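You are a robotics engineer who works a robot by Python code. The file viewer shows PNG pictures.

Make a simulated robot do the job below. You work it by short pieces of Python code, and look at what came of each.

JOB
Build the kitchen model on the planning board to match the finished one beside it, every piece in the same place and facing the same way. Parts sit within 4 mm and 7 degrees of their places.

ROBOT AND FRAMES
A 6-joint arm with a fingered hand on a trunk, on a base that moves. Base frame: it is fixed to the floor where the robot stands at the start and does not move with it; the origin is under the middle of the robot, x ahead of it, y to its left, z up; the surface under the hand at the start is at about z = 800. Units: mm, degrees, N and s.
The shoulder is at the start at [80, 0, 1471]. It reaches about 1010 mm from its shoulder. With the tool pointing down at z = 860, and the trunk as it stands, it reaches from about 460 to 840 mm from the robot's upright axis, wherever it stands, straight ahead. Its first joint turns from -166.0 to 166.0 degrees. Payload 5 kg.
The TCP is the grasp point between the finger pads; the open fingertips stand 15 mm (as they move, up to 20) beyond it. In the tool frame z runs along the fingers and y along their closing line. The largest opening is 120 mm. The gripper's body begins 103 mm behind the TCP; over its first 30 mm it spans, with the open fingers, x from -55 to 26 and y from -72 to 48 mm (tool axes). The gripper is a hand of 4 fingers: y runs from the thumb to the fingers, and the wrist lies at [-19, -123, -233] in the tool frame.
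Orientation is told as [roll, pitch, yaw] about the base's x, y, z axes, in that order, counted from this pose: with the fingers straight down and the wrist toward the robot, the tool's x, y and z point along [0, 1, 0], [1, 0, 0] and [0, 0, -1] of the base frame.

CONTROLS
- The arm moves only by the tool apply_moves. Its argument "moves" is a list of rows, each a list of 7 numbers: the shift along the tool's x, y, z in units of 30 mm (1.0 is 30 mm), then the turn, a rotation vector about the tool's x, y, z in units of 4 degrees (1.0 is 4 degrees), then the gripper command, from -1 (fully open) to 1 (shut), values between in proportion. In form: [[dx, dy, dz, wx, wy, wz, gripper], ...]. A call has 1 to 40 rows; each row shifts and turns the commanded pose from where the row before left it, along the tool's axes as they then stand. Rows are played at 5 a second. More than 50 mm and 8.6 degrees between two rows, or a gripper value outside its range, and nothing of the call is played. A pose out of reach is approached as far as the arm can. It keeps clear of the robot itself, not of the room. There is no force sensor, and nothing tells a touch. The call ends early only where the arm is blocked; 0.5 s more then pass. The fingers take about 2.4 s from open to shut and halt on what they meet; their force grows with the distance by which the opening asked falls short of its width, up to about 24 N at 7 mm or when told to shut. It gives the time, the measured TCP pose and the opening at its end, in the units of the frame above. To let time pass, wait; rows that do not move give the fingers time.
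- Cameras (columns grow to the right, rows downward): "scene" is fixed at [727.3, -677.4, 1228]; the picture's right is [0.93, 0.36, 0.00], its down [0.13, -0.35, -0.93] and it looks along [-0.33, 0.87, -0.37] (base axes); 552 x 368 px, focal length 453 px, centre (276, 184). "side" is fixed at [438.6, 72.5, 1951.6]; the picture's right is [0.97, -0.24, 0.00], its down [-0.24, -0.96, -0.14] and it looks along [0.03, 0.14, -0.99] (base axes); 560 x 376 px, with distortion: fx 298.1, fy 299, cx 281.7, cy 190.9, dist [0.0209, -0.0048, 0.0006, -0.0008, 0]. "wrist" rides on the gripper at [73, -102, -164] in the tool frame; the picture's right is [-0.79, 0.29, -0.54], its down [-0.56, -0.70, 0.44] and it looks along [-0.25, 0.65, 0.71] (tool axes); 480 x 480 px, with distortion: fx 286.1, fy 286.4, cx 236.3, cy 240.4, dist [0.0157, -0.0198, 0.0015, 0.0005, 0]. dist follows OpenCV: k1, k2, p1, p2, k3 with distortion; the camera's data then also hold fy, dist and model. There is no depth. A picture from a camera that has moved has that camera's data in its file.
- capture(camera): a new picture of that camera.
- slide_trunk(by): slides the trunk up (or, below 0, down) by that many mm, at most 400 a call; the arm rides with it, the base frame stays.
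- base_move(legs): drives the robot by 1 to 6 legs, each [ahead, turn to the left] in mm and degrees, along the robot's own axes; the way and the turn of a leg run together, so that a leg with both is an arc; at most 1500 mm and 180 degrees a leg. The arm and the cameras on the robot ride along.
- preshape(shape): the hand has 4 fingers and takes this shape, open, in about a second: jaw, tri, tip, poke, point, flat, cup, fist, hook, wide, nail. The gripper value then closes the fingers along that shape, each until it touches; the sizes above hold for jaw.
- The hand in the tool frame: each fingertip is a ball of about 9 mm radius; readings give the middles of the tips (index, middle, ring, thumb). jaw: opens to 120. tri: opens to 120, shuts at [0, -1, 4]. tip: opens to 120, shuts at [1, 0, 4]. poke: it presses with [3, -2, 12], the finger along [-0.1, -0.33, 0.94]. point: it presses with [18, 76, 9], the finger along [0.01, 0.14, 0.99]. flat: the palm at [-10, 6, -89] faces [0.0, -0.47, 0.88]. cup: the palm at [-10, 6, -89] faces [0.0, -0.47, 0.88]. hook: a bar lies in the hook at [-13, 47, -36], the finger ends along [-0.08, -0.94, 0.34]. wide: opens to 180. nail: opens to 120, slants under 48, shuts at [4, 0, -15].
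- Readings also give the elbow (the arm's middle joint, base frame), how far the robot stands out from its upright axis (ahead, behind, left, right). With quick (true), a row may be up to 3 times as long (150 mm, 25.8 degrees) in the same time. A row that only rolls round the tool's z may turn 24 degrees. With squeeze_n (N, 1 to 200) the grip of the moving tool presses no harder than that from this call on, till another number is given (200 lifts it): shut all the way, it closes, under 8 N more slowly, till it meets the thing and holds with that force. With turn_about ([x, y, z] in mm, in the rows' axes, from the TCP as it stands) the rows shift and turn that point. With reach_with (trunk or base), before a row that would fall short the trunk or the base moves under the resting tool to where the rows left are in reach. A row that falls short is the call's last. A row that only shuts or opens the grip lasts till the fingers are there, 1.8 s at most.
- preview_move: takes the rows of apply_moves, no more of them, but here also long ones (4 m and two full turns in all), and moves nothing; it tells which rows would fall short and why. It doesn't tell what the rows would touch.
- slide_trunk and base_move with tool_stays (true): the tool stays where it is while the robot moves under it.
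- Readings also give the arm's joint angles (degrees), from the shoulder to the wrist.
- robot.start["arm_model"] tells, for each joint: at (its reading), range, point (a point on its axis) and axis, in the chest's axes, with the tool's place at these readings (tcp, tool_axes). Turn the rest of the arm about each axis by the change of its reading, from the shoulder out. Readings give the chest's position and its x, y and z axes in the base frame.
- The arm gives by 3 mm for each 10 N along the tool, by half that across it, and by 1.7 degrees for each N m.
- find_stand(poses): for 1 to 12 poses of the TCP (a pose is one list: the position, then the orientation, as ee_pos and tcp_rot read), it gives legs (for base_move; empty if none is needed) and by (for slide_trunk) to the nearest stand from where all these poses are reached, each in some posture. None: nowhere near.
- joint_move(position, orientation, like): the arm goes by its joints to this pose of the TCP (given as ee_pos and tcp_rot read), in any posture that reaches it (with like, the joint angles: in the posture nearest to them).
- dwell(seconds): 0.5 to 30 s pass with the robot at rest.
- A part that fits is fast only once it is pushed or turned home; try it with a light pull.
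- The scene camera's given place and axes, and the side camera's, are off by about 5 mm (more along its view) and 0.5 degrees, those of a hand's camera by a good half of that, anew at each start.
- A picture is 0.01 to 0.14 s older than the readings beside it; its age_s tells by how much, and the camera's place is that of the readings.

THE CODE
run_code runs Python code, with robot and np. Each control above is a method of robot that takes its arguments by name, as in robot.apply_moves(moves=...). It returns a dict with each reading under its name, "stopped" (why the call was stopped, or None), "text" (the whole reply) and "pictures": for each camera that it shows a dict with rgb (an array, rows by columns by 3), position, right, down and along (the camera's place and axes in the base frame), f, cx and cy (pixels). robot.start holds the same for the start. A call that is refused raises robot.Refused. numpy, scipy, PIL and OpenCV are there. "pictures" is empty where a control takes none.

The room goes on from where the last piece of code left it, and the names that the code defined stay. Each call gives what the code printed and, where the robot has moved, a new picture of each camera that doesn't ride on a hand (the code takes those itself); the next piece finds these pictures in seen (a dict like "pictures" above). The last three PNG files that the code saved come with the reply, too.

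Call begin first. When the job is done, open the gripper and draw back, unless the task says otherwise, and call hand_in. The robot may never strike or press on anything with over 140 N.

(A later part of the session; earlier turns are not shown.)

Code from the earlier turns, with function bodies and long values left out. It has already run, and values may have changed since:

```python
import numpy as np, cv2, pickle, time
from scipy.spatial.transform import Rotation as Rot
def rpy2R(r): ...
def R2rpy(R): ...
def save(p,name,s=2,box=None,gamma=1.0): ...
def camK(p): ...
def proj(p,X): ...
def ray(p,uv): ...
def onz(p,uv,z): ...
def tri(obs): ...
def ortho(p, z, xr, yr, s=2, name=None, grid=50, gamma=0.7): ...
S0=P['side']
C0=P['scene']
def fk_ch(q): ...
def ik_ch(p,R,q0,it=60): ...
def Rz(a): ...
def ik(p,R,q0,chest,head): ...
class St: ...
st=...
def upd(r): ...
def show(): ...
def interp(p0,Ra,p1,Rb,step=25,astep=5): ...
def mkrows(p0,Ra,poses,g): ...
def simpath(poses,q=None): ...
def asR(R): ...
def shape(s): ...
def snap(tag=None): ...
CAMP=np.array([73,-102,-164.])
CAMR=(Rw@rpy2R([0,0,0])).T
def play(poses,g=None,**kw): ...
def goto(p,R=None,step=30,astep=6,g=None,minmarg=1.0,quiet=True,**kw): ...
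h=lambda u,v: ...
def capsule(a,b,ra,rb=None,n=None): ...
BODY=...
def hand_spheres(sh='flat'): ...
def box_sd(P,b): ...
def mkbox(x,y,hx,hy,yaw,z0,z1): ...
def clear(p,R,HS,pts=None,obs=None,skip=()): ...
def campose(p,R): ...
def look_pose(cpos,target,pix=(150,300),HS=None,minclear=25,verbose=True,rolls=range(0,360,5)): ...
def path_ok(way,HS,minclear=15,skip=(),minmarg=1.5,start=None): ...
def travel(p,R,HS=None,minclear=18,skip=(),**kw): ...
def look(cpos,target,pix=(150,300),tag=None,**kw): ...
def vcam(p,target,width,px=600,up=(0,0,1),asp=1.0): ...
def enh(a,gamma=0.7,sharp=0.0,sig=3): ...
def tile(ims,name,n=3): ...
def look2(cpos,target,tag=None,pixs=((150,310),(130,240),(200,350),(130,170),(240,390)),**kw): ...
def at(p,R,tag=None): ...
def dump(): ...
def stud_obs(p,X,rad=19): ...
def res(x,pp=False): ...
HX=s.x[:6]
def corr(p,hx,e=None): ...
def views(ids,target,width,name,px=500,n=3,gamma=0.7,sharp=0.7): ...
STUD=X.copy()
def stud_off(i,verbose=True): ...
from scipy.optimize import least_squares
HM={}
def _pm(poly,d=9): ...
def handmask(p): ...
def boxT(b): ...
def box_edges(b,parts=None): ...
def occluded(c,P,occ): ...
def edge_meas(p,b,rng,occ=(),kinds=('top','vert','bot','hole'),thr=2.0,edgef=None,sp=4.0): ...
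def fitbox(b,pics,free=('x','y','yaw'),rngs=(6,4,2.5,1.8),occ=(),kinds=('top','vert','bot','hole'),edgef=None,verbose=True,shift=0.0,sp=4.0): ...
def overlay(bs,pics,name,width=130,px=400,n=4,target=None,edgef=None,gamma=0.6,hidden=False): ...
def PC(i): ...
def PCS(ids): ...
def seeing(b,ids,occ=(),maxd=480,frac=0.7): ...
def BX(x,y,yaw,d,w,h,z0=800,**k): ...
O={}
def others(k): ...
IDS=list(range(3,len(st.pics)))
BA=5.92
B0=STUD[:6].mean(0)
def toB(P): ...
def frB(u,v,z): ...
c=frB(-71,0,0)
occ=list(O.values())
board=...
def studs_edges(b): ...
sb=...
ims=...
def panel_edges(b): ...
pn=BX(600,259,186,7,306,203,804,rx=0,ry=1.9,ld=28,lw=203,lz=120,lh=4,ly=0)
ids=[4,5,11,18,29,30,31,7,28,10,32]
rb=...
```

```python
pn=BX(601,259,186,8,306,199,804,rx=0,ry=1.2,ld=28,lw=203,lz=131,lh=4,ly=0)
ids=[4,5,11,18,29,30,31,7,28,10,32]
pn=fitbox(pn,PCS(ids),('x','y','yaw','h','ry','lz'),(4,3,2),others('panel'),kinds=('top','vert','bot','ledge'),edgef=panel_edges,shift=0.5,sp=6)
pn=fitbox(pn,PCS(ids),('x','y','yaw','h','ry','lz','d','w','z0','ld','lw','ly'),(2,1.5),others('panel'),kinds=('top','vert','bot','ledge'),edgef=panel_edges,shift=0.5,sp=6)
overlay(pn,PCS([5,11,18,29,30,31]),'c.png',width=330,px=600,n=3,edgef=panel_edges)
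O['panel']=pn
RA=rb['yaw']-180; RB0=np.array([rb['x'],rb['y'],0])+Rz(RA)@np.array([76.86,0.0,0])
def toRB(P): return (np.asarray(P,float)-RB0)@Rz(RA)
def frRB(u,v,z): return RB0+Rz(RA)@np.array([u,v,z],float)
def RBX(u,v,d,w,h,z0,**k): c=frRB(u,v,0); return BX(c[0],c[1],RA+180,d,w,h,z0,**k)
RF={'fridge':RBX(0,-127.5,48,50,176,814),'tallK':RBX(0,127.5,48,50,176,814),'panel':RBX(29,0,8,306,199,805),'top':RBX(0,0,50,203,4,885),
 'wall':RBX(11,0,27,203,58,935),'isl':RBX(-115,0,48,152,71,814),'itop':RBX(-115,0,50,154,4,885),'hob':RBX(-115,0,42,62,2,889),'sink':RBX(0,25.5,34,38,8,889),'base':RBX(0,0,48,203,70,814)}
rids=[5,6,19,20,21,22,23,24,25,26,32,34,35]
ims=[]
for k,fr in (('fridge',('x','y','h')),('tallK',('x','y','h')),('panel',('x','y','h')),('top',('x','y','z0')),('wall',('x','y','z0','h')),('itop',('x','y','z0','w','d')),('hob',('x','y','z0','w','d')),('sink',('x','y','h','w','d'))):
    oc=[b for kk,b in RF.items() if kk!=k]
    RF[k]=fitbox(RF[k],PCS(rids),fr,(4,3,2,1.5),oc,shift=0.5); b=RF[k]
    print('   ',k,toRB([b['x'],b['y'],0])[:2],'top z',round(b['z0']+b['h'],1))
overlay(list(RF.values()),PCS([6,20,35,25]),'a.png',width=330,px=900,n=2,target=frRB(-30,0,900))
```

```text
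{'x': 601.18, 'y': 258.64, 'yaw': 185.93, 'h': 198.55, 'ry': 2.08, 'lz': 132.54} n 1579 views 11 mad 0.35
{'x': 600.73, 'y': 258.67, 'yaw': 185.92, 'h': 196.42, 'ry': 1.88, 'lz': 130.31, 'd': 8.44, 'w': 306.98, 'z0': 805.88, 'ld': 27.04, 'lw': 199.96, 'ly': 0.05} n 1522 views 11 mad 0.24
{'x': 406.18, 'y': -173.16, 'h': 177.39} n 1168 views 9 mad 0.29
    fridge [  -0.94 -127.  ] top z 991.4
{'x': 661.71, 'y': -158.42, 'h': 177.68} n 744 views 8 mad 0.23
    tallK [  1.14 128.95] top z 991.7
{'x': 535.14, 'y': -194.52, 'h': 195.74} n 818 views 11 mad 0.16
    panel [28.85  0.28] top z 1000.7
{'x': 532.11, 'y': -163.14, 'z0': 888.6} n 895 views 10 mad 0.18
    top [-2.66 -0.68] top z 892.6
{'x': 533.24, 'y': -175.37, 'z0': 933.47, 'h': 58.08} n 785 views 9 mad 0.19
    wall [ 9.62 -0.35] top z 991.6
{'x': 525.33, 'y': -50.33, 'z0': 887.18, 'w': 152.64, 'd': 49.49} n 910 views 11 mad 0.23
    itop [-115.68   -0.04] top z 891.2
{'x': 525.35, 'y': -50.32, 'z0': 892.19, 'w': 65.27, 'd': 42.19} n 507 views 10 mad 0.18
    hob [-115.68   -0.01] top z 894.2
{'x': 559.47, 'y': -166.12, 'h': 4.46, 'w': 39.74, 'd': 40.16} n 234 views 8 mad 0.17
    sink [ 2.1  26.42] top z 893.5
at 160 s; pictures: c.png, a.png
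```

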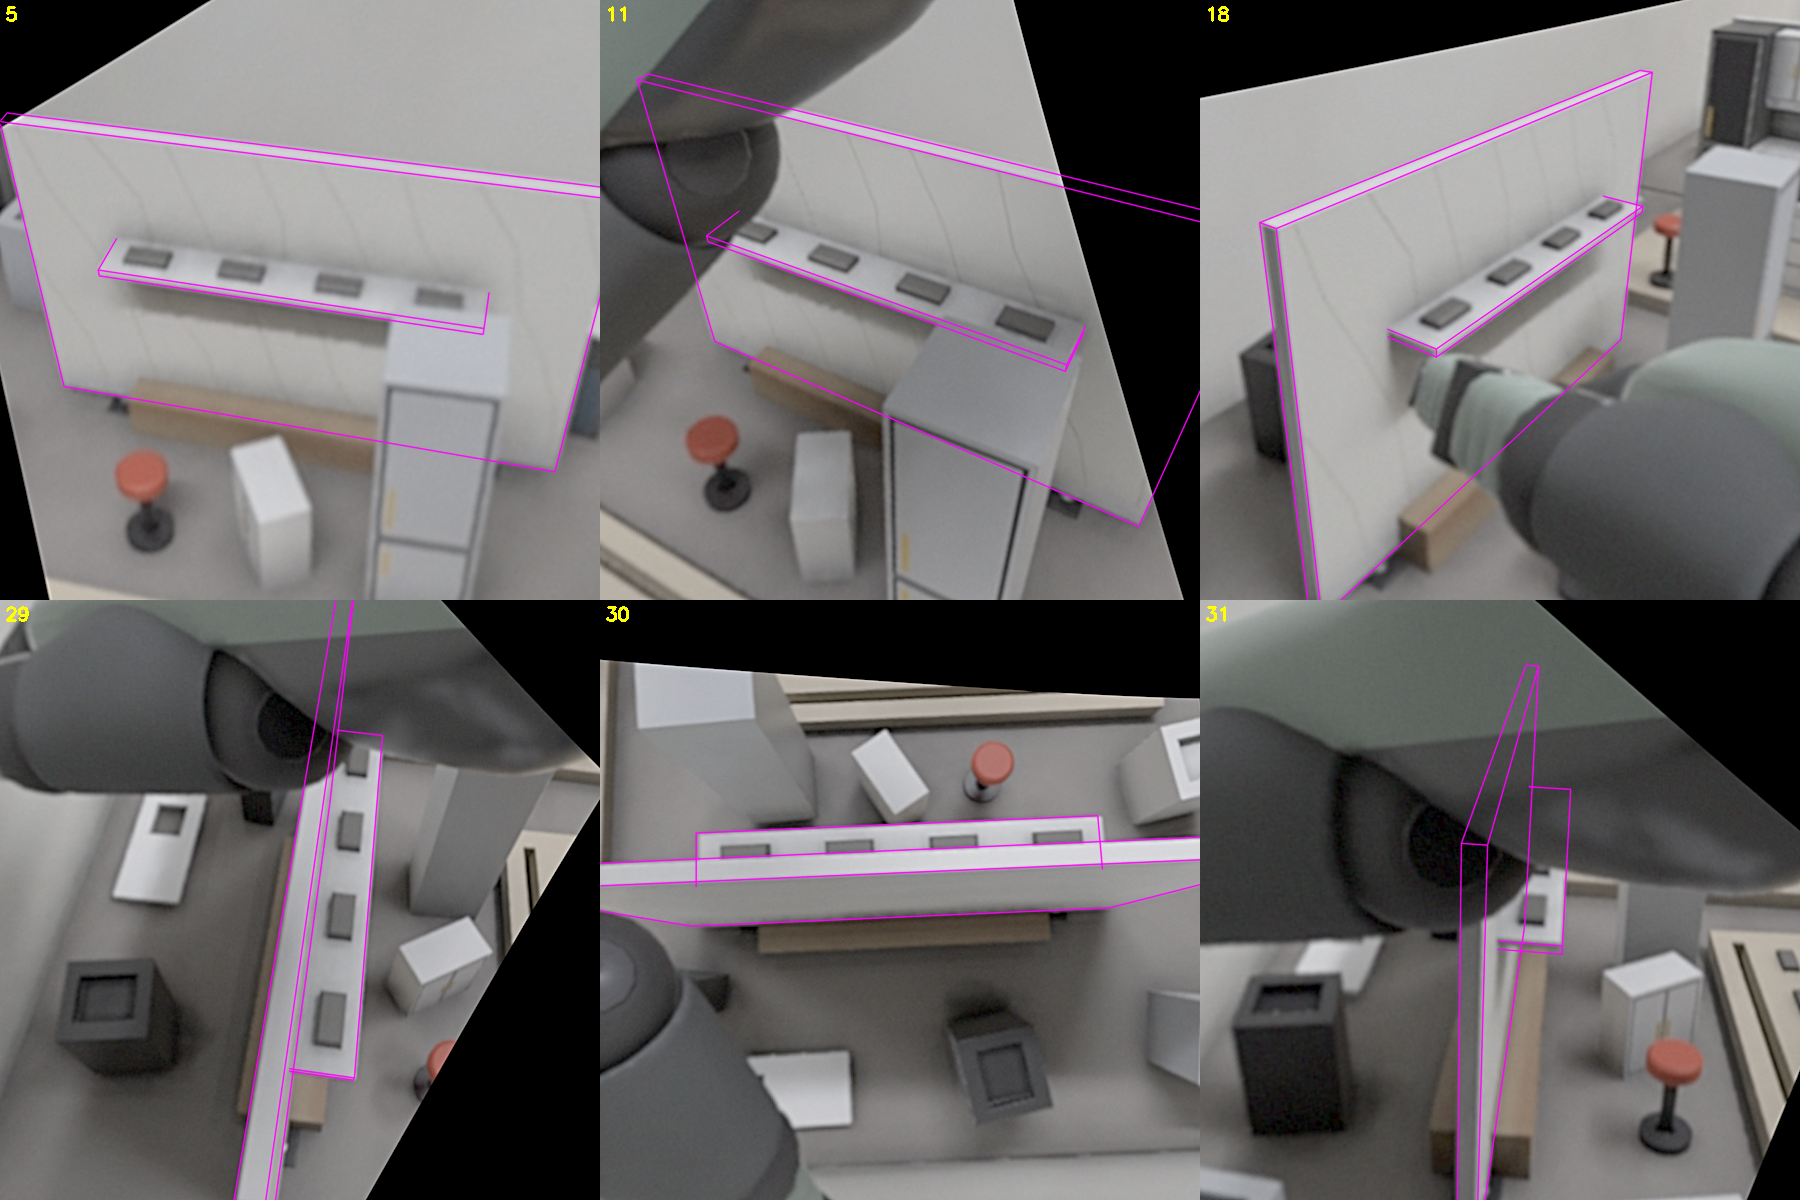

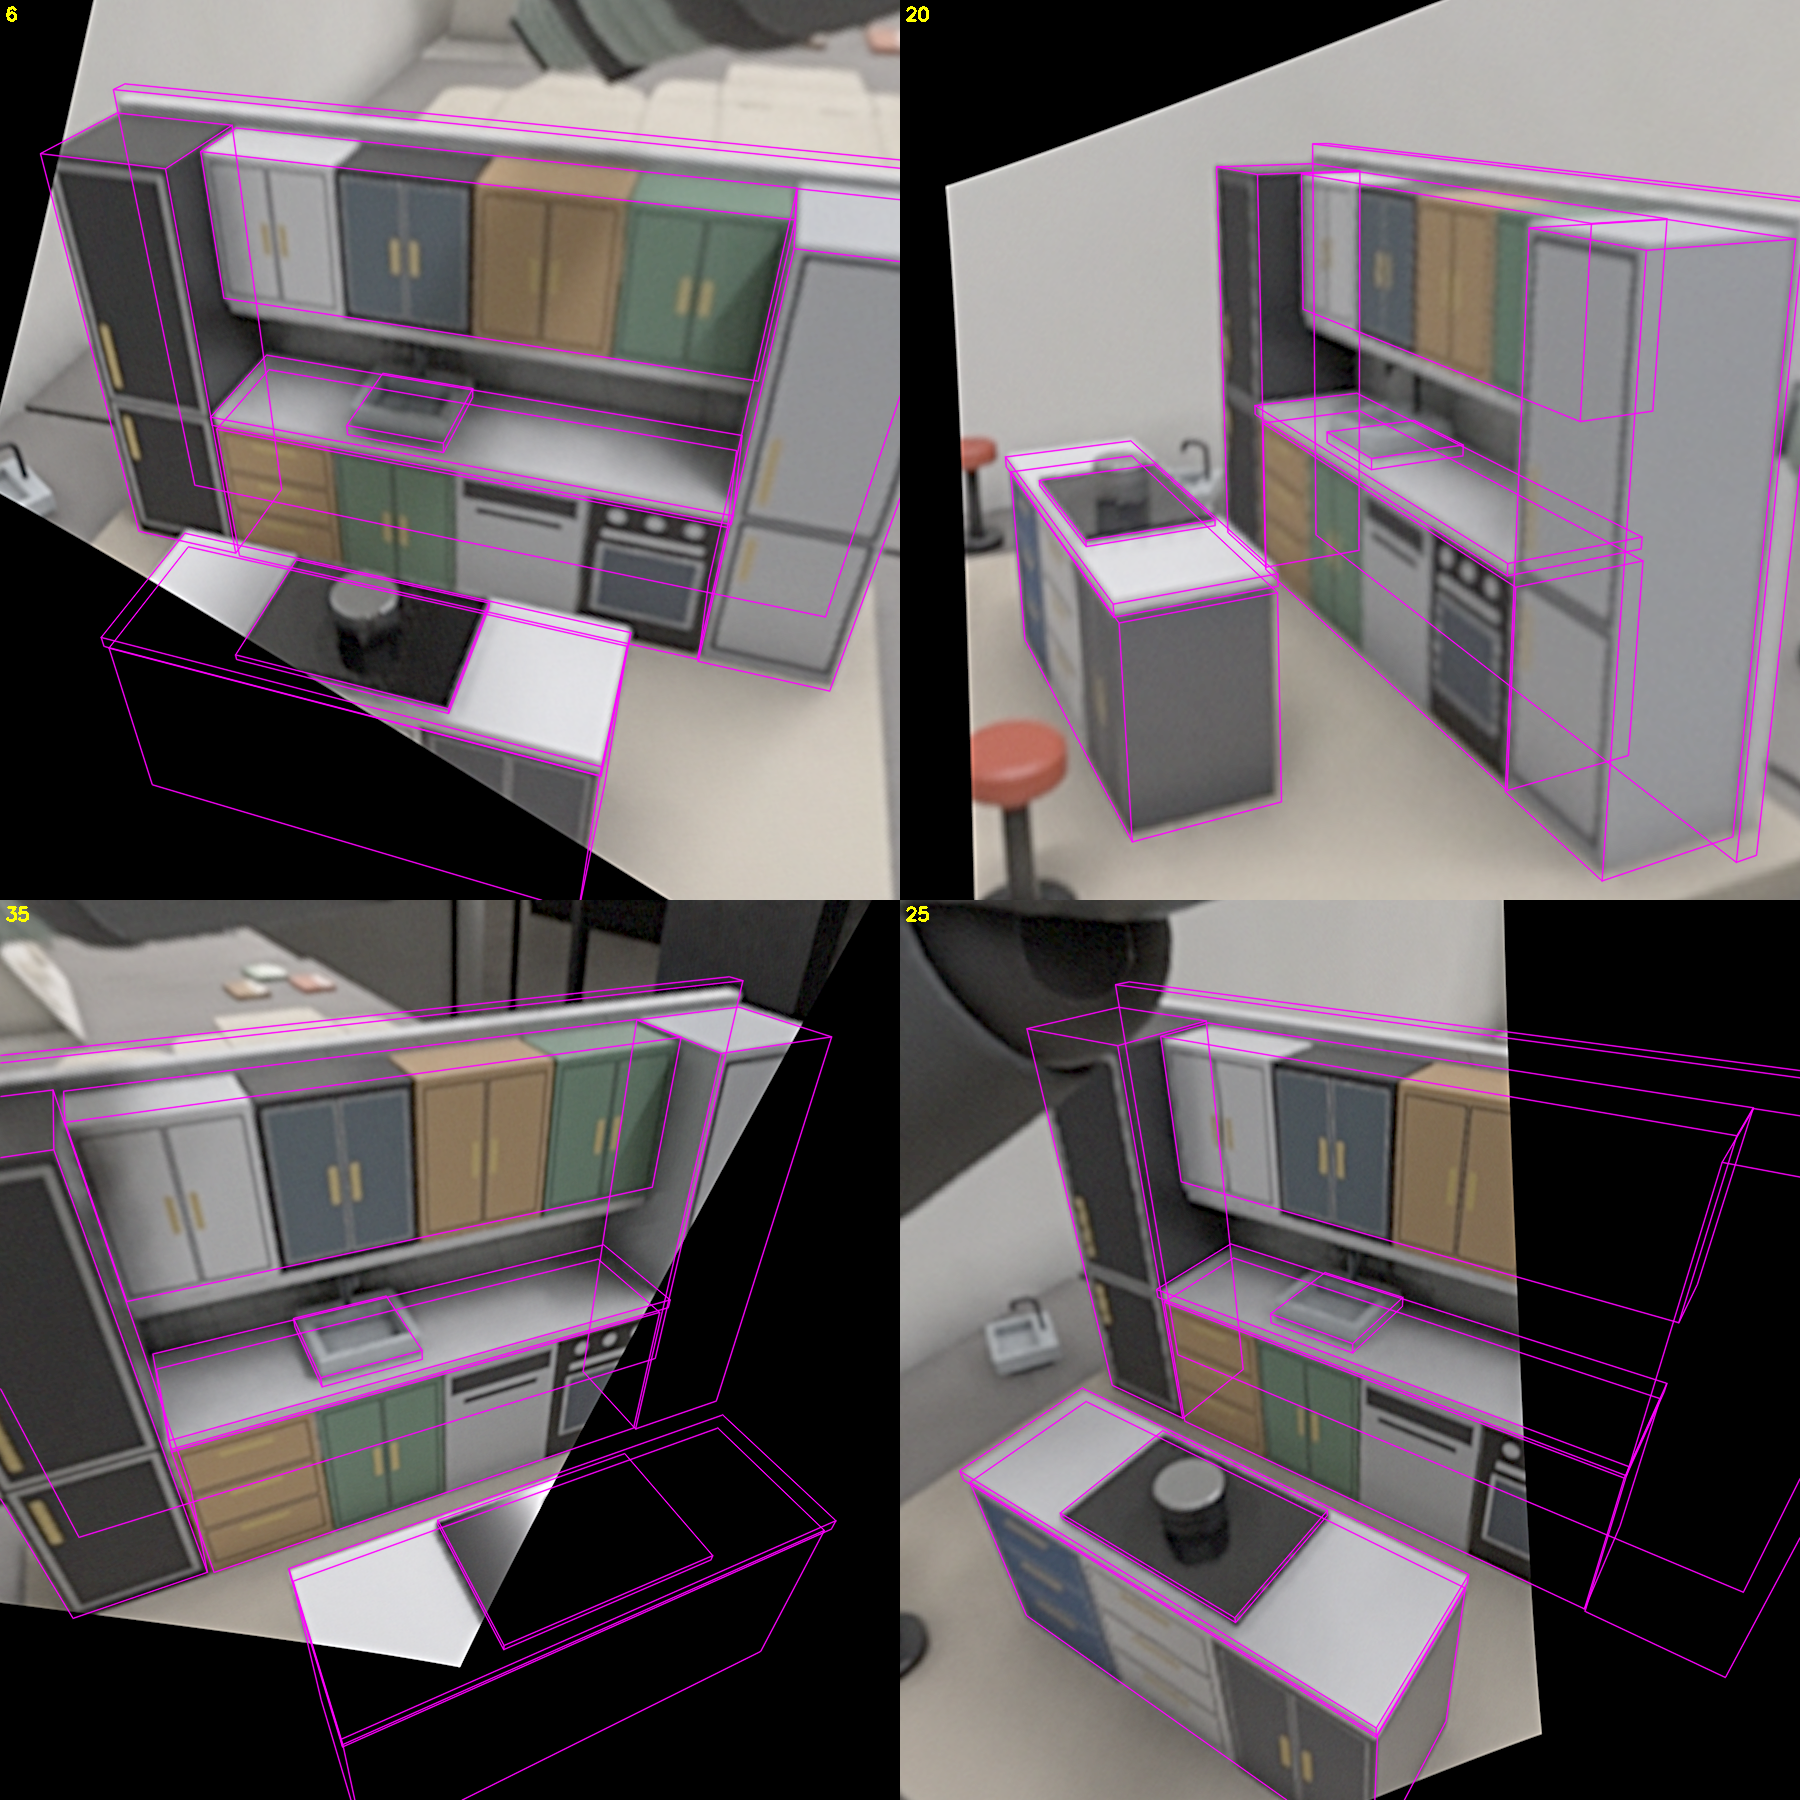

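```python
for k in ['orange','green','blue','white','dark','oven','dish']: O[k].update(d=48,w=50,h=70.7,z0=799.6,hd=28,hw=34,hx=0)
def calcam(p,boxes,hx0=np.zeros(6),rngs=(5,3,2,1.5)):
    hx=np.array(hx0,float)
    for rng in rngs:
        q=corr(p,hx); Ps=[];U=[];N=[];W=[]
        for b in boxes:
            E=box_edges(b)
            for k,t,uv,n,w in edge_meas(q,b,rng,[x for x in boxes if x is not b and x['h']>20],kinds=('top','vert'),sp=6):
                Ps.append(E[k][0]+(E[k][1]-E[k][0])*t);U.append(uv);N.append(n);W.append(w)
        Ps,U,N,W=map(np.array,(Ps,U,N,W))
        s=least_squares(lambda x:np.r_[((proj(corr(p,x),Ps)-U)*N).sum(1)*W,x[:3]/8,x[3:]],hx,loss='soft_l1',f_scale=0.4); hx=s.x
    print(hx,len(Ps),np.median(np.abs(s.fun))); return hx
bs=[O[k] for k in O if k not in('refback',)]+[board,rb,RF['fridge'],RF['tallK'],RF['panel'],RF['itop']]
HXS={'scene':calcam(C0,bs),'side':calcam(S0,bs)}
def FC(name,p=None):
    q=corr(p or robot.capture(camera=name)['pictures'][name],HXS[name]); q['id']=name; return q
overlay(bs,[corr(C0,HXS['scene'])],'a.png',width=800,px=1100,target=[520,50,860])
travel([430,120,1090],[0,0,0])
FT={}
for sh in ('tri','tip','nail','jaw'):
    shape(sh); FT[sh]=[]
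    print(sh)
    for g in (-1,-0.6,-0.3,-0.1,0.1,0.3,0.5,0.7,1.0):
        upd(robot.apply_moves(moves=[[0]*6+[g]]*2)); st.g=g
        FT[sh].append((g,st.r['finger_gap'],np.array(st.r['fingertips']))); print(g,st.r['finger_gap'],st.r['fingertips'])
```

```text
[ 2.83 -2.81  5.27 -0.62  0.22  0.58] 1153 0.3013034504057056
[ 0.77 -1.85 -3.13 -0.23  0.02 -0.14] 1655 0.144652406386373
tri
-1 118.0 [[10.3, 69.0, 3.9], [-11.5, 67.7, 4.8], [-33.2, -8.0, -64.9], [-0.2, -69.3, 2.3]]
-0.6 97.2 [[11.5, 56.9, 5.3], [-10.5, 57.1, 5.0], [-32.2, -7.8, -65.9], [0.0, -58.0, 4.0]]
-0.3 78.1 [[11.4, 47.7, 5.0], [-10.6, 48.3, 4.8], [-31.8, -8.8, -63.6], [0.4, -47.6, 3.5]]
-0.1 65.5 [[11.1, 42.3, 4.7], [-10.7, 41.0, 5.6], [-32.3, -8.3, -64.4], [-0.5, -42.9, 3.8]]
0.1 52.6 [[11.3, 35.8, 5.1], [-10.6, 35.7, 4.7], [-32.3, -8.3, -64.4], [-0.5, -36.6, 3.7]]
0.3 41.1 [[10.8, 30.2, 4.9], [-11.8, 30.7, 4.8], [-32.3, -8.3, -64.4], [0.3, -31.1, 4.0]]
0.5 30.3 [[10.8, 23.1, 5.5], [-11.6, 25.3, 4.6], [-32.3, -8.3, -64.4], [0.0, -24.5, 3.6]]
0.7 18.2 [[10.6, 17.6, 4.1], [-11.5, 17.9, 4.8], [-33.4, -8.1, -66.0], [-0.1, -19.1, 2.9]]
1.0 0.0 [[11.6, 6.2, 4.8], [-14.2, 1.2, 3.0], [-33.7, -8.7, -69.8], [0.5, -2.4, 2.3]]
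tip
-1 110.3 [[0.8, 62.8, 5.4], [-11.4, -4.4, -55.5], [-33.5, -8.7, -66.1], [0.0, -69.9, 1.9]]
-0.6 97.0 [[0.3, 57.5, 5.2], [-11.4, -4.4, -55.5], [-33.3, -8.5, -64.7], [-1.3, -57.6, 4.6]]
-0.3 79.4 [[-0.1, 47.5, 4.5], [-12.3, -4.2, -56.4], [-33.3, -8.5, -64.7], [-0.1, -48.8, 3.9]]
-0.1 66.1 [[0.6, 40.9, 5.0], [-12.3, -4.2, -56.4], [-33.5, -9.5, -65.2], [0.4, -42.9, 3.9]]
0.1 54.4 [[-0.5, 35.7, 4.3], [-12.0, -3.5, -56.1], [-33.5, -7.5, -65.5], [0.3, -36.8, 2.8]]
0.3 39.1 [[-0.2, 28.9, 4.6], [-11.1, -3.7, -55.1], [-32.6, -8.1, -65.9], [0.0, -29.8, 4.3]]
0.5 28.9 [[0.7, 24.0, 4.9], [-11.0, -3.4, -56.6], [-33.2, -7.9, -65.1], [-0.1, -24.4, 5.3]]
0.7 15.3 [[1.5, 17.9, 4.6], [-10.7, -4.0, -54.9], [-33.2, -7.9, -65.1], [-0.2, -19.0, 4.5]]
1.0 0.1 [[3.9, 2.7, 5.3], [-11.5, -3.2, -60.1], [-33.5, -8.5, -69.6], [-1.3, -8.4, 3.0]]
nail
-1 109.7 [[-0.2, 68.0, 3.3], [-10.8, -3.9, -54.4], [-33.1, -8.1, -65.5], [-0.5, -69.9, 2.4]]
-0.6 95.8 [[-0.7, 57.1, 5.7], [-11.4, -4.5, -56.7], [-33.1, -8.1, -65.5], [0.1, -59.4, 4.6]]
-0.3 76.2 [[-0.5, 47.9, 5.1], [-11.4, -4.5, -56.7], [-33.1, -8.1, -65.5], [-0.1, -48.6, 2.9]]
-0.1 69.3 [[1.6, 27.3, 0.5], [-11.3, -4.3, -62.4], [-32.9, -8.1, -70.6], [0.7, -27.3, 0.8]]
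0.1 54.0 [[0.9, 35.8, -10.4], [-10.9, -4.0, -56.1], [-33.3, -7.7, -66.1], [1.5, -37.9, -10.5]]
0.3 41.9 [[3.0, 30.2, -14.9], [-10.8, -3.6, -54.6], [-33.6, -8.3, -64.7], [3.7, -30.4, -17.0]]
0.5 30.4 [[4.5, 24.4, -15.1], [-10.8, -3.6, -54.6], [-33.6, -8.3, -65.2], [3.1, -25.6, -16.8]]
0.7 19.4 [[4.1, 17.7, -14.7], [-10.8, -3.9, -56.2], [-33.6, -8.3, -65.2], [2.5, -19.5, -15.6]]
1.0 0.0 [[5.7, 3.6, -15.4], [-11.0, -5.5, -58.8], [-33.5, -8.1, -69.2], [3.3, -9.0, -17.0]]
jaw
-1 113.5 [[8.2, 67.3, 4.6], [-14.7, 68.9, 4.2], [-36.3, 68.7, 0.0], [-0.5, -69.7, 2.3]]
-0.6 97.6 [[7.9, 56.8, 4.9], [-14.5, 56.8, 4.3], [-36.1, 58.0, 0.2], [0.2, -58.0, 4.0]]
-0.3 79.9 [[7.9, 48.3, 4.3], [-14.2, 47.3, 4.7], [-36.8, 49.2, 0.0], [-0.3, -49.4, 3.8]]
-0.1 67.6 [[8.2, 42.5, 4.3], [-14.6, 42.1, 5.2], [-36.0, 43.4, 0.0], [-0.7, -44.1, 3.3]]
0.1 53.9 [[8.0, 36.5, 4.8], [-14.2, 36.0, 4.1], [-34.9, 37.3, -0.3], [-0.5, -36.6, 2.8]]
0.3 43.8 [[6.7, 30.0, 3.4], [-14.0, 30.1, 4.0], [-35.0, 30.6, 0.0], [-0.2, -30.6, 2.8]]
0.5 28.0 [[8.1, 23.2, 5.2], [-14.1, 23.8, 4.7], [-35.0, 25.1, 0.4], [0.2, -23.6, 4.2]]
0.7 16.3 [[7.2, 12.2, 3.6], [-13.5, 14.8, 4.6], [-34.2, 18.3, 0.5], [0.7, -7.9, 1.4]]
1.0 0.0 [[8.2, 8.0, 5.4], [-13.3, 2.4, 4.0], [-35.1, 6.1, 1.1], [-0.2, -3.0, 2.2]]
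at 210 s; pictures: scene, side, a.png
```

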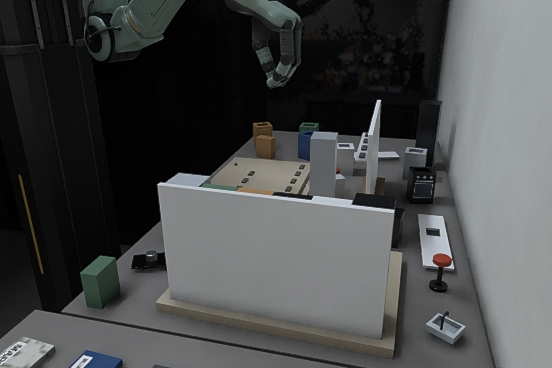

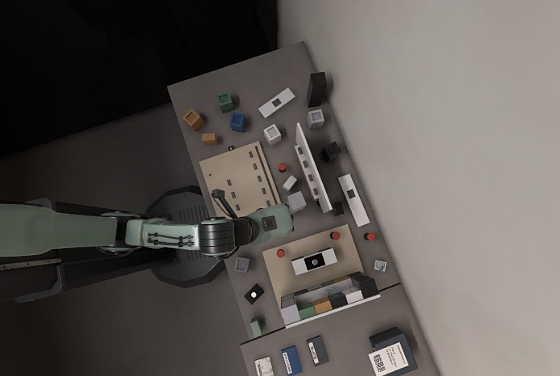

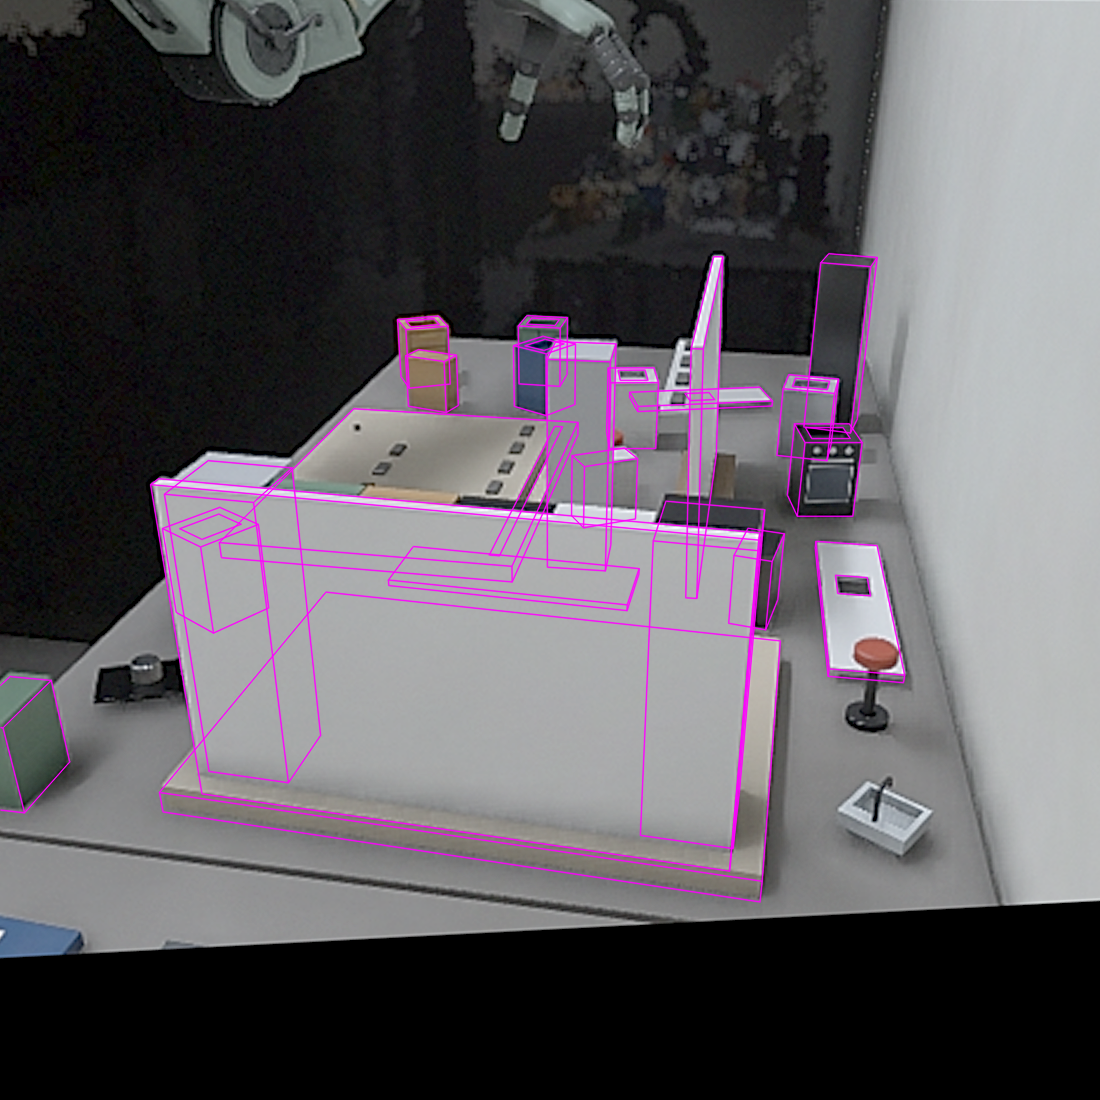

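```python
lib9 = r'''
def hand_spheres(sh='flat',gap=60):
    s=list(BODY)
    if sh=='flat':
        for x,tp in ((10,[14,112,-24]),(-14,[-14,127,-23]),(-38,[-42,116,-27])): s+=capsule([x,30,-100],tp,16,11)
        s+=capsule([15,-35,-115],[52,66,-55],22,11)
        return np.array(s)
    y=gap/2+9
    xs={'tri':(11,-11),'tip':(0,),'nail':(0,),'jaw':(8,-14,-36)}[sh]
    zt=4.5 if (sh!='nail' or gap>56) else -15
    for i,x0 in enumerate((9,-13,-35)):
        if i<len(xs):
            s+=capsule([x0,25,-100],[xs[i],y*0.4+42,-55],16,13)+capsule([xs[i],y*0.4+42,-55],[xs[i],y+6,-22+zt-4],13,11)+capsule([xs[i],y+6,-22+zt-4],[xs[i],y,zt],11,9.5)
        else: s+=capsule([x0,25,-100],[x0,42,-55],16,13)+capsule([x0,42,-55],[x0,15,-40],13,11)+capsule([x0,15,-40],[x0,-6,-60],11,10)
    s+=capsule([0,-40,-115],[0,-y*0.6-22,-50],24,16)+capsule([0,-y*0.6-22,-50],[0,-y,zt],14,9.5)
    return np.array(s)
def grip(gap=None,g=None,n=2,**kw):
    g=1-gap/60 if g is None else g
    upd(robot.apply_moves(moves=[[0]*6+[float(g)]]*n,**kw)); st.g=g
def draw_hand(p,HS,tcp,R,width=420,px=800,gamma=0.5,model=True):
    v=vcam(p,tcp+R@np.array([0,-30,-110]),width,px,up=(0,0,1) if abs(p['along'][2])<0.9 else (1,0,0)); a=np.ascontiguousarray(enh(v['rgb'],gamma,0.3,3))
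    m=np.zeros(a.shape[:2],np.uint8)
    for s in HS:
        X=tcp+R@s[:3]; u=proj(v,X); d=(X-v['position'])@v['along']; cv2.circle(m,(int(u[0]),int(u[1])),int(s[3]*v['f']/d),1,-1)
    cs,_=cv2.findContours(m,cv2.RETR_LIST,cv2.CHAIN_APPROX_NONE)
    if model: cv2.drawContours(a,cs,-1,(255,0,255),1)
    return a
'''
open('lib9.py','w').write(lib9); exec(lib9)
shape('tri'); grip(70)
HS=hand_spheres('tri',70); HP=[]
ims=[];ims2=[]
for p,r in (([420,20,960],[0,0,15]),([440,40,960],[0,0,-75]),([380,40,960],[0,0,95])):
    try: travel(p,r,HS)
    except Exception as e: print(e); continue
    upd(robot.dwell(seconds=0.5)); a=FC('scene'); b=FC('side'); HP.append((a,b,st.p.copy(),st.R.copy()))
    ims.append(draw_hand(a,HS,st.p,st.R,px=650)); ims2.append(draw_hand(b,HS,st.p,st.R,px=650))
tile(ims+ims2,'a.png',len(ims))
```

```text
no path [((np.float64(39.57974406755998), 'refisl'), -4), ((np.float64(55.71959289328747), 'fridge'), -7), ((np.float64(55.76253073906162), 'fridge'), -12), ((np.float64(55.77124373369058), 'fridge'), -17), ((np.float64(55.77499066200632), 'fridge'), -21), ((np.float64(55.77707560346545), 'fridge'), -25)]
at 219 s; pictures: scene, side, a.png
```

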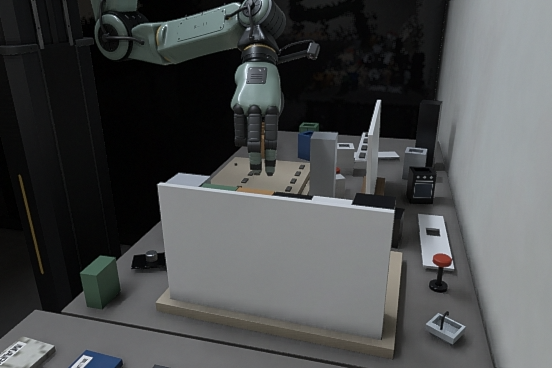

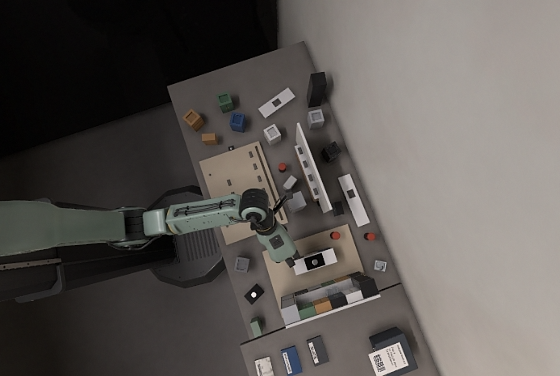

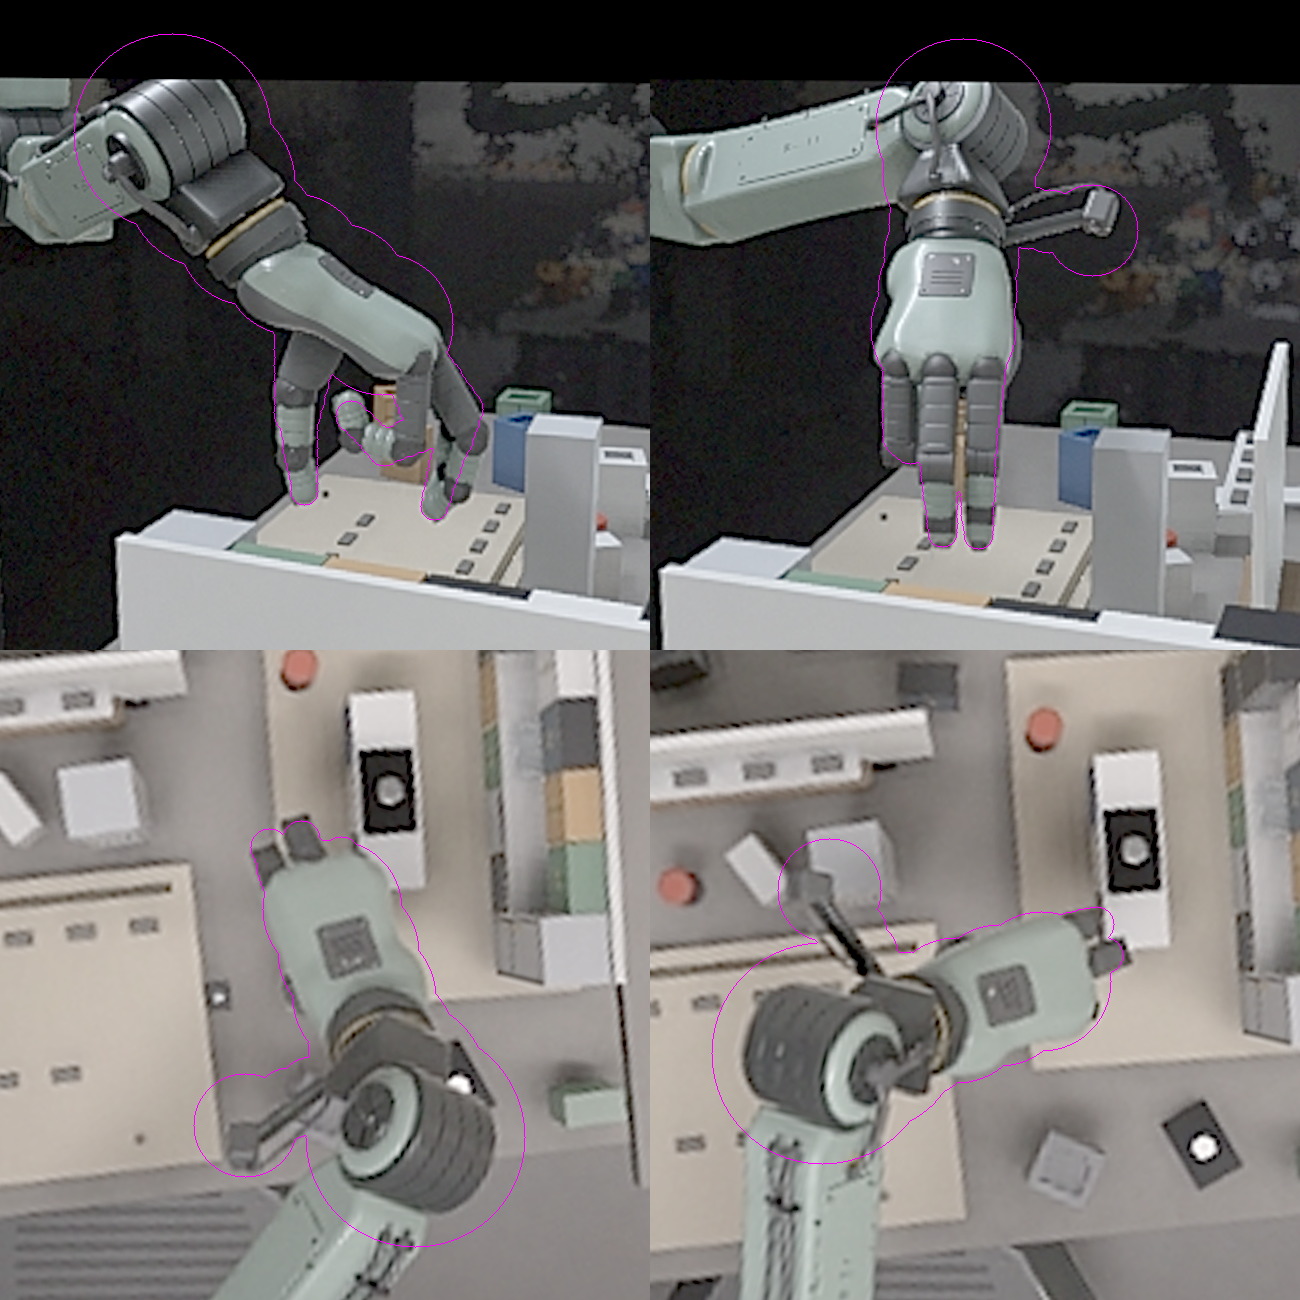

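```python
BODY=capsule([-19,-123,-233],[-19,-81,-177],58,42)+capsule([-19,-81,-177],[-15,5,-112],42,44)+[[77,-110,-173,24]]+capsule([77,-110,-173],[5,-85,-178],15)
travel([380,200,1000],[0,0,6],HS)
show()
for k in range(3): upd(robot.dwell(seconds=0.5)); print('dwell',st.p,st.r['tcp_rot'])
p0=st.p.copy()
for k in range(10):
    s=1 if k%2==0 else -1
    upd(robot.apply_moves(moves=[[0,0,s*0.5,0,0,0,st.g]])); a=st.p.copy(); t=st.r['t']
    upd(robot.dwell(seconds=0.5))
    print(t,a-p0,st.p-p0,st.r['tcp_rot'])
for k in range(10):
    upd(robot.apply_moves(moves=[[0.5/30,0,0,0,0,0,st.g]])); print(st.r['t'],st.p-p0,st.r['tcp_rot'])
print(robot.preview_move(moves=[[0,0,0,0,0,0,st.g]])['text'])
```

```text
t 221.8 p [380.0, 199.0, 999.4] rot [-0.3, 0.0, 6.3] gap 70.6 q [4.3, -13.8, 0.0, 123.7, 6.7, -73.5, -11.0] base [-92.6, 192.2, -0.4] chestz 1557.0
dwell [380.1 198.7 999.3] [-0.1, 0.1, 6.3]
dwell [380.3 198.6 999.3] [-0.1, 0.1, 6.3]
dwell [380.3 198.6 999.3] [-0.1, 0.1, 6.3]
224.0 [ -0.8   0.5 -15.7] [ -1.    0.6 -15.8] [-0.1, 0.1, 6.3]
225.0 [-1.4  1.3 -0.4] [-1.3  1.2 -0.5] [-0.1, 0.1, 6.2]
226.1 [ -0.4   0.1 -16.1] [ -0.5   0.1 -15.8] [-0.1, 0.1, 6.2]
227.2 [-0.7  1.5 -1.2] [-0.6  1.5 -1.5] [-0.1, 0.1, 6.2]
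228.4 [ -1.9   0.3 -17.5] [ -1.7   0.3 -17.5] [-0.1, 0.1, 6.2]
229.4 [ 0.1  0.2 -1.1] [ 0.2  0.2 -1.4] [-0.2, 0.1, 6.2]
230.5 [ -1.1   0.8 -17.8] [ -1.1   0.8 -17.4] [-0.2, 0.1, 6.2]
231.6 [ 0.3  2.2 -0.1] [ 0.5  2.1 -0.5] [-0.2, 0.1, 6.2]
232.7 [ -0.4   0.  -16.4] [ -0.7   0.  -15.3] [-0.2, 0.1, 6.2]
233.7 [-0.9  0.4 -1.3] [-0.8  0.3 -1.4] [-0.1, 0.1, 6.2]
234.5 [-0.8  0.3 -1.4] [-0.1, 0.1, 6.2]
234.9 [0.2 1.  0.1] [0.0, 0.1, 6.1]
235.4 [-2.   1.7 -1.1] [0.0, 0.1, 6.1]
235.7 [-2.   1.8 -1. ] [-0.1, 0.1, 6.1]
236.0 [-2.   1.7 -1.1] [-0.1, 0.1, 6.1]
236.4 [-0.9  3.3 -1.9] [-0.2, 0.1, 6.1]
236.9 [-1.5  4.6 -0.8] [-0.1, 0.1, 6.2]
237.2 [-1.5  4.7 -0.8] [-0.1, 0.1, 6.2]
237.6 [-2.2  5.  -0.8] [-0.1, 0.1, 6.2]
237.9 [-2.2  5.  -0.7] [-0.1, 0.1, 6.2]
every row is in reach
fingertips at the last pose, as now bent (base frame): [[422.0, 220.0, 994.0], [424.0, 198.0, 994.0], [375.0, 171.0, 1064.0], [335.0, 199.0, 995.0]]
at 238 s; pictures: scene, side
```

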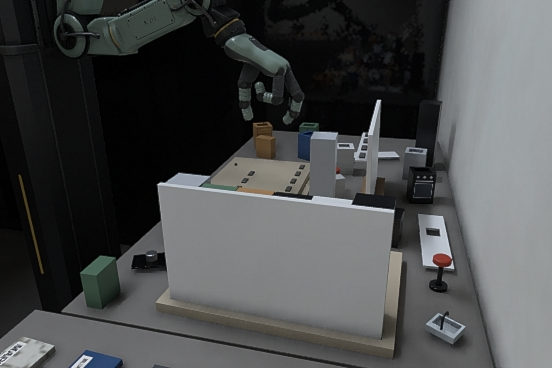

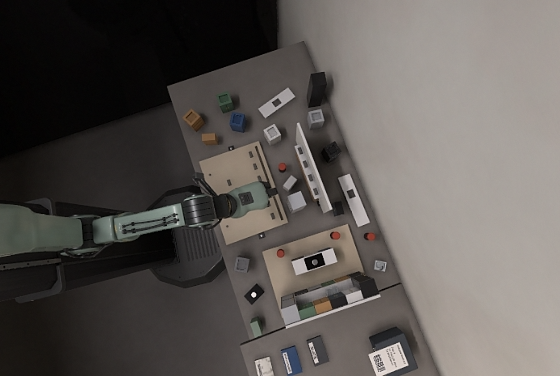

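```python
lib10 = r'''
def sph_mask(p,HS=None,extra=4):
    HS=hand_spheres(p['shape'],p['gap']) if HS is None else HS
    HS=HS[np.linalg.norm(HS[:,:3]-CAMP,axis=1)>HS[:,3]+45]
    u,v=np.meshgrid(np.arange(0,480,2)+0.5,np.arange(0,480,2)+0.5)
    D=np.stack([(u-236.3)/286,(v-240.4)/286,np.ones_like(u)],-1); D/=np.linalg.norm(D,axis=-1,keepdims=True); D=D@CAMR.T
    m=np.zeros(u.shape,bool); c=CAMP+CAMR@HX[:3]
    for s in HS:
        w=s[:3]-c; t=D@w; m|=(t>0)&(w@w-t*t<s[3]**2)
    m=cv2.resize(m.astype(np.uint8),(480,480),interpolation=cv2.INTER_NEAREST)
    return cv2.dilate(m,np.ones((extra,extra),np.uint8))
HM['palm']=_pm([(295,175),(310,160),(340,158),(480,200),(480,460),(420,405),(378,340),(340,260),(300,215)])
def handmask(p):
    if 'mask' in p: return p['mask']
    if p['rgb'].shape[0]!=480: return None
    if p['shape']=='flat': return HM['flat']
    HS=hand_spheres(p['shape'],p['gap'])[len(BODY):]
    p['mask']=sph_mask(p,HS)|HM['palm']; return p['mask']
def sil_edges(b,c):
    E=[]
    for e in box_edges(b):
        v=c-(e[0]+e[1])/2
        if (e[2]@v>0)!=(e[3]@v>0): E.append(e[:4]+('top',))
    return E
def meas_edges(q,E,rng,occ,sp=4):
    M=edge_meas(q,None,rng,occ,kinds=('top','vert','hole','ledge'),edgef=lambda b:E,sp=sp)
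    return [(E[k][0]+(E[k][1]-E[k][0])*t,uv,n,w) for k,t,uv,n,w in M]
def locate(p,extra=(),occ=(),rngs=(4,2.5,1.5),verbose=True,studs=None,useboard=True,prior=(0.8,0.06)):
    e=np.zeros(6); z6=np.zeros(6)
    for rng in rngs:
        q=corr(p,z6,e); M=[]
        oc=list(occ)+[b for b in O.values()]
        if useboard:
            M+=meas_edges(q,box_edges(board),rng,oc,5)
            for j,X in enumerate(STUD[:9]):
                M+=meas_edges(q,sil_edges(BX(X[0],X[1],BA,SD['d'],SD['w'],SD['h'],SD['z0']),q['position']),rng,oc,2.5)
        for b in extra: M+=meas_edges(q,(panel_edges if 'lz' in b else box_edges)(b),rng,[x for x in oc if x is not b],4)
        if 'fl' in q: p['fl']=q['fl']
        if 'mask' in q: p['mask']=q['mask']
        if len(M)<10: print('locate: too few',len(M)); return p
        P,U,N,W=[np.array([m[i] for m in M]) for i in range(4)]
        s=least_squares(lambda x:np.r_[((proj(corr(p,z6,x),P)-U)*N).sum(1)*W/0.25/3,x[:3]/prior[0],x[3:]/prior[1]],e,loss='soft_l1',f_scale=0.5); e=s.x
    q=corr(p,z6,e); q['e']=e
    if 'tcp' in p:
        dR=Rot.from_rotvec(np.radians(e[3:])).as_matrix(); q['R']=dR@p['R']; q['tcp']=q['position']+dR@(p['tcp']-p['position'])
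    if verbose: print('locate n',len(M),'e',np.round(e,2),'mad',round(float(np.median(np.abs(s.fun[:len(M)])))*0.75,2))
    return q
'''
open('lib10.py','w').write(lib10); exec(lib10)
# stud size from silhouettes
ids=[4,7,8,9,10,11,12,13,27,28]; x=np.array([12,24,3,814.])
for rng in (2.5,1.5):
    D=[]
    for i in ids:
        q=PC(i)
        for j,Xs in enumerate(STUD[:9]):
            b=BX(Xs[0],Xs[1],BA,x[0],x[1],x[2],x[3]); E=box_edges(b); idx=[k for k,e in enumerate(E) if (e[2]@(q['position']-e[0])>0)!=(e[3]@(q['position']-e[0])>0)]
            for k,t,uv,n,w in edge_meas(q,b,rng,list(O.values()),sp=2.5):
                if k in idx: D.append((ids.index(i),j,k,t,uv,n))
    I,J,K,T=[np.array([d[a] for d in D]) for a in range(4)];U=np.array([d[4] for d in D]);N=np.array([d[5] for d in D])
    def f(y):
        E=box_edges(BX(0,0,BA,y[0],y[1],y[2],y[3]));A=np.array([e[0] for e in E]);Bb=np.array([e[1] for e in E])
        Pp=A[K]+(Bb[K]-A[K])*T[:,None]+STUD[J]*[1,1,0]+y[4:].reshape(-1,3)[I]; o=np.zeros(len(D))
        for n,i in enumerate(ids): m=I==n; o[m]=((proj(PC(i),Pp[m])-U[m])*N[m]).sum(1)
        return np.r_[o,y[4:]*2]
    s=least_squares(f,np.r_[x,np.zeros(30)],loss='soft_l1',f_scale=0.3); x=s.x[:4]; print(x)
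SD=dict(d=x[0],w=x[1],h=x[2],z0=x[3])
goto([330,230,960],[0,0,6])
L=[]
for d in ([0,0,0],[0,0,-15],[0,0,15],[0.5,0,0],[0.5,0,0],[0.5,0,0],[0,0.5,0],[0,0.5,0],[0,0.5,0],[-1.5,-1.5,0]):
    dd=rpy2R([0,0,6]).T@np.array(d)/30
    upd(robot.apply_moves(moves=[list(dd)+[0,0,0,st.g]])); upd(robot.dwell(seconds=0.5)); snap('t'); q=locate(PC(-1),verbose=False); L.append(q['tcp']); print(d,st.p,q['tcp'],q['e'][3:])
a=enh(q['rgb']); m=handmask(q); a=np.ascontiguousarray(a); cv2.drawContours(a,cv2.findContours(m,cv2.RETR_LIST,cv2.CHAIN_APPROX_NONE)[0],-1,(255,0,255),1); save(a,'a.png',2)
```

```text
[ 12.13  24.01   2.75 814.59]
[ 12.14  24.01   2.75 814.58]
goto err [ 27.  -13.6  20.8] 0.25
[0, 0, 0] [356.3 214.6 980.7] [355.7  214.31 980.56] [ 0.    0.15 -0.04]
[0, 0, -15] [356.5 216.9 979.7] [357.07 216.71 980.55] [-0.03  0.02  0.  ]
[0, 0, 15] [356.6 216.5 996. ] [356.78 215.44 994.98] [-0.03  0.2  -0.04]
[0.5, 0, 0] [357.9 216.6 995.7] [358.03 216.36 994.82] [ 0.01  0.08 -0.05]
[0.5, 0, 0] [357.9 216.6 995.6] [358.01 216.37 994.69] [ 0.01  0.07 -0.06]
[0.5, 0, 0] [358.2 217.2 995.8] [357.86 216.67 995.8 ] [-0.    0.07 -0.02]
[0, 0.5, 0] [358.7 216.7 996.2] [359.48 216.26 997.58] [-0.02  0.02 -0.03]
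[0, 0.5, 0] [358.8 216.7 996.2] [359.63 216.28 997.58] [-0.01  0.02 -0.03]
[0, 0.5, 0] [360.4 218.  994.6] [360.41 217.14 995.41] [-0.03  0.02 -0.04]
[-1.5, -1.5, 0] [358.  217.6 995.4] [358.06 216.68 994.88] [-0.05  0.06  0.02]
at 248 s; pictures: scene, side, a.png
```

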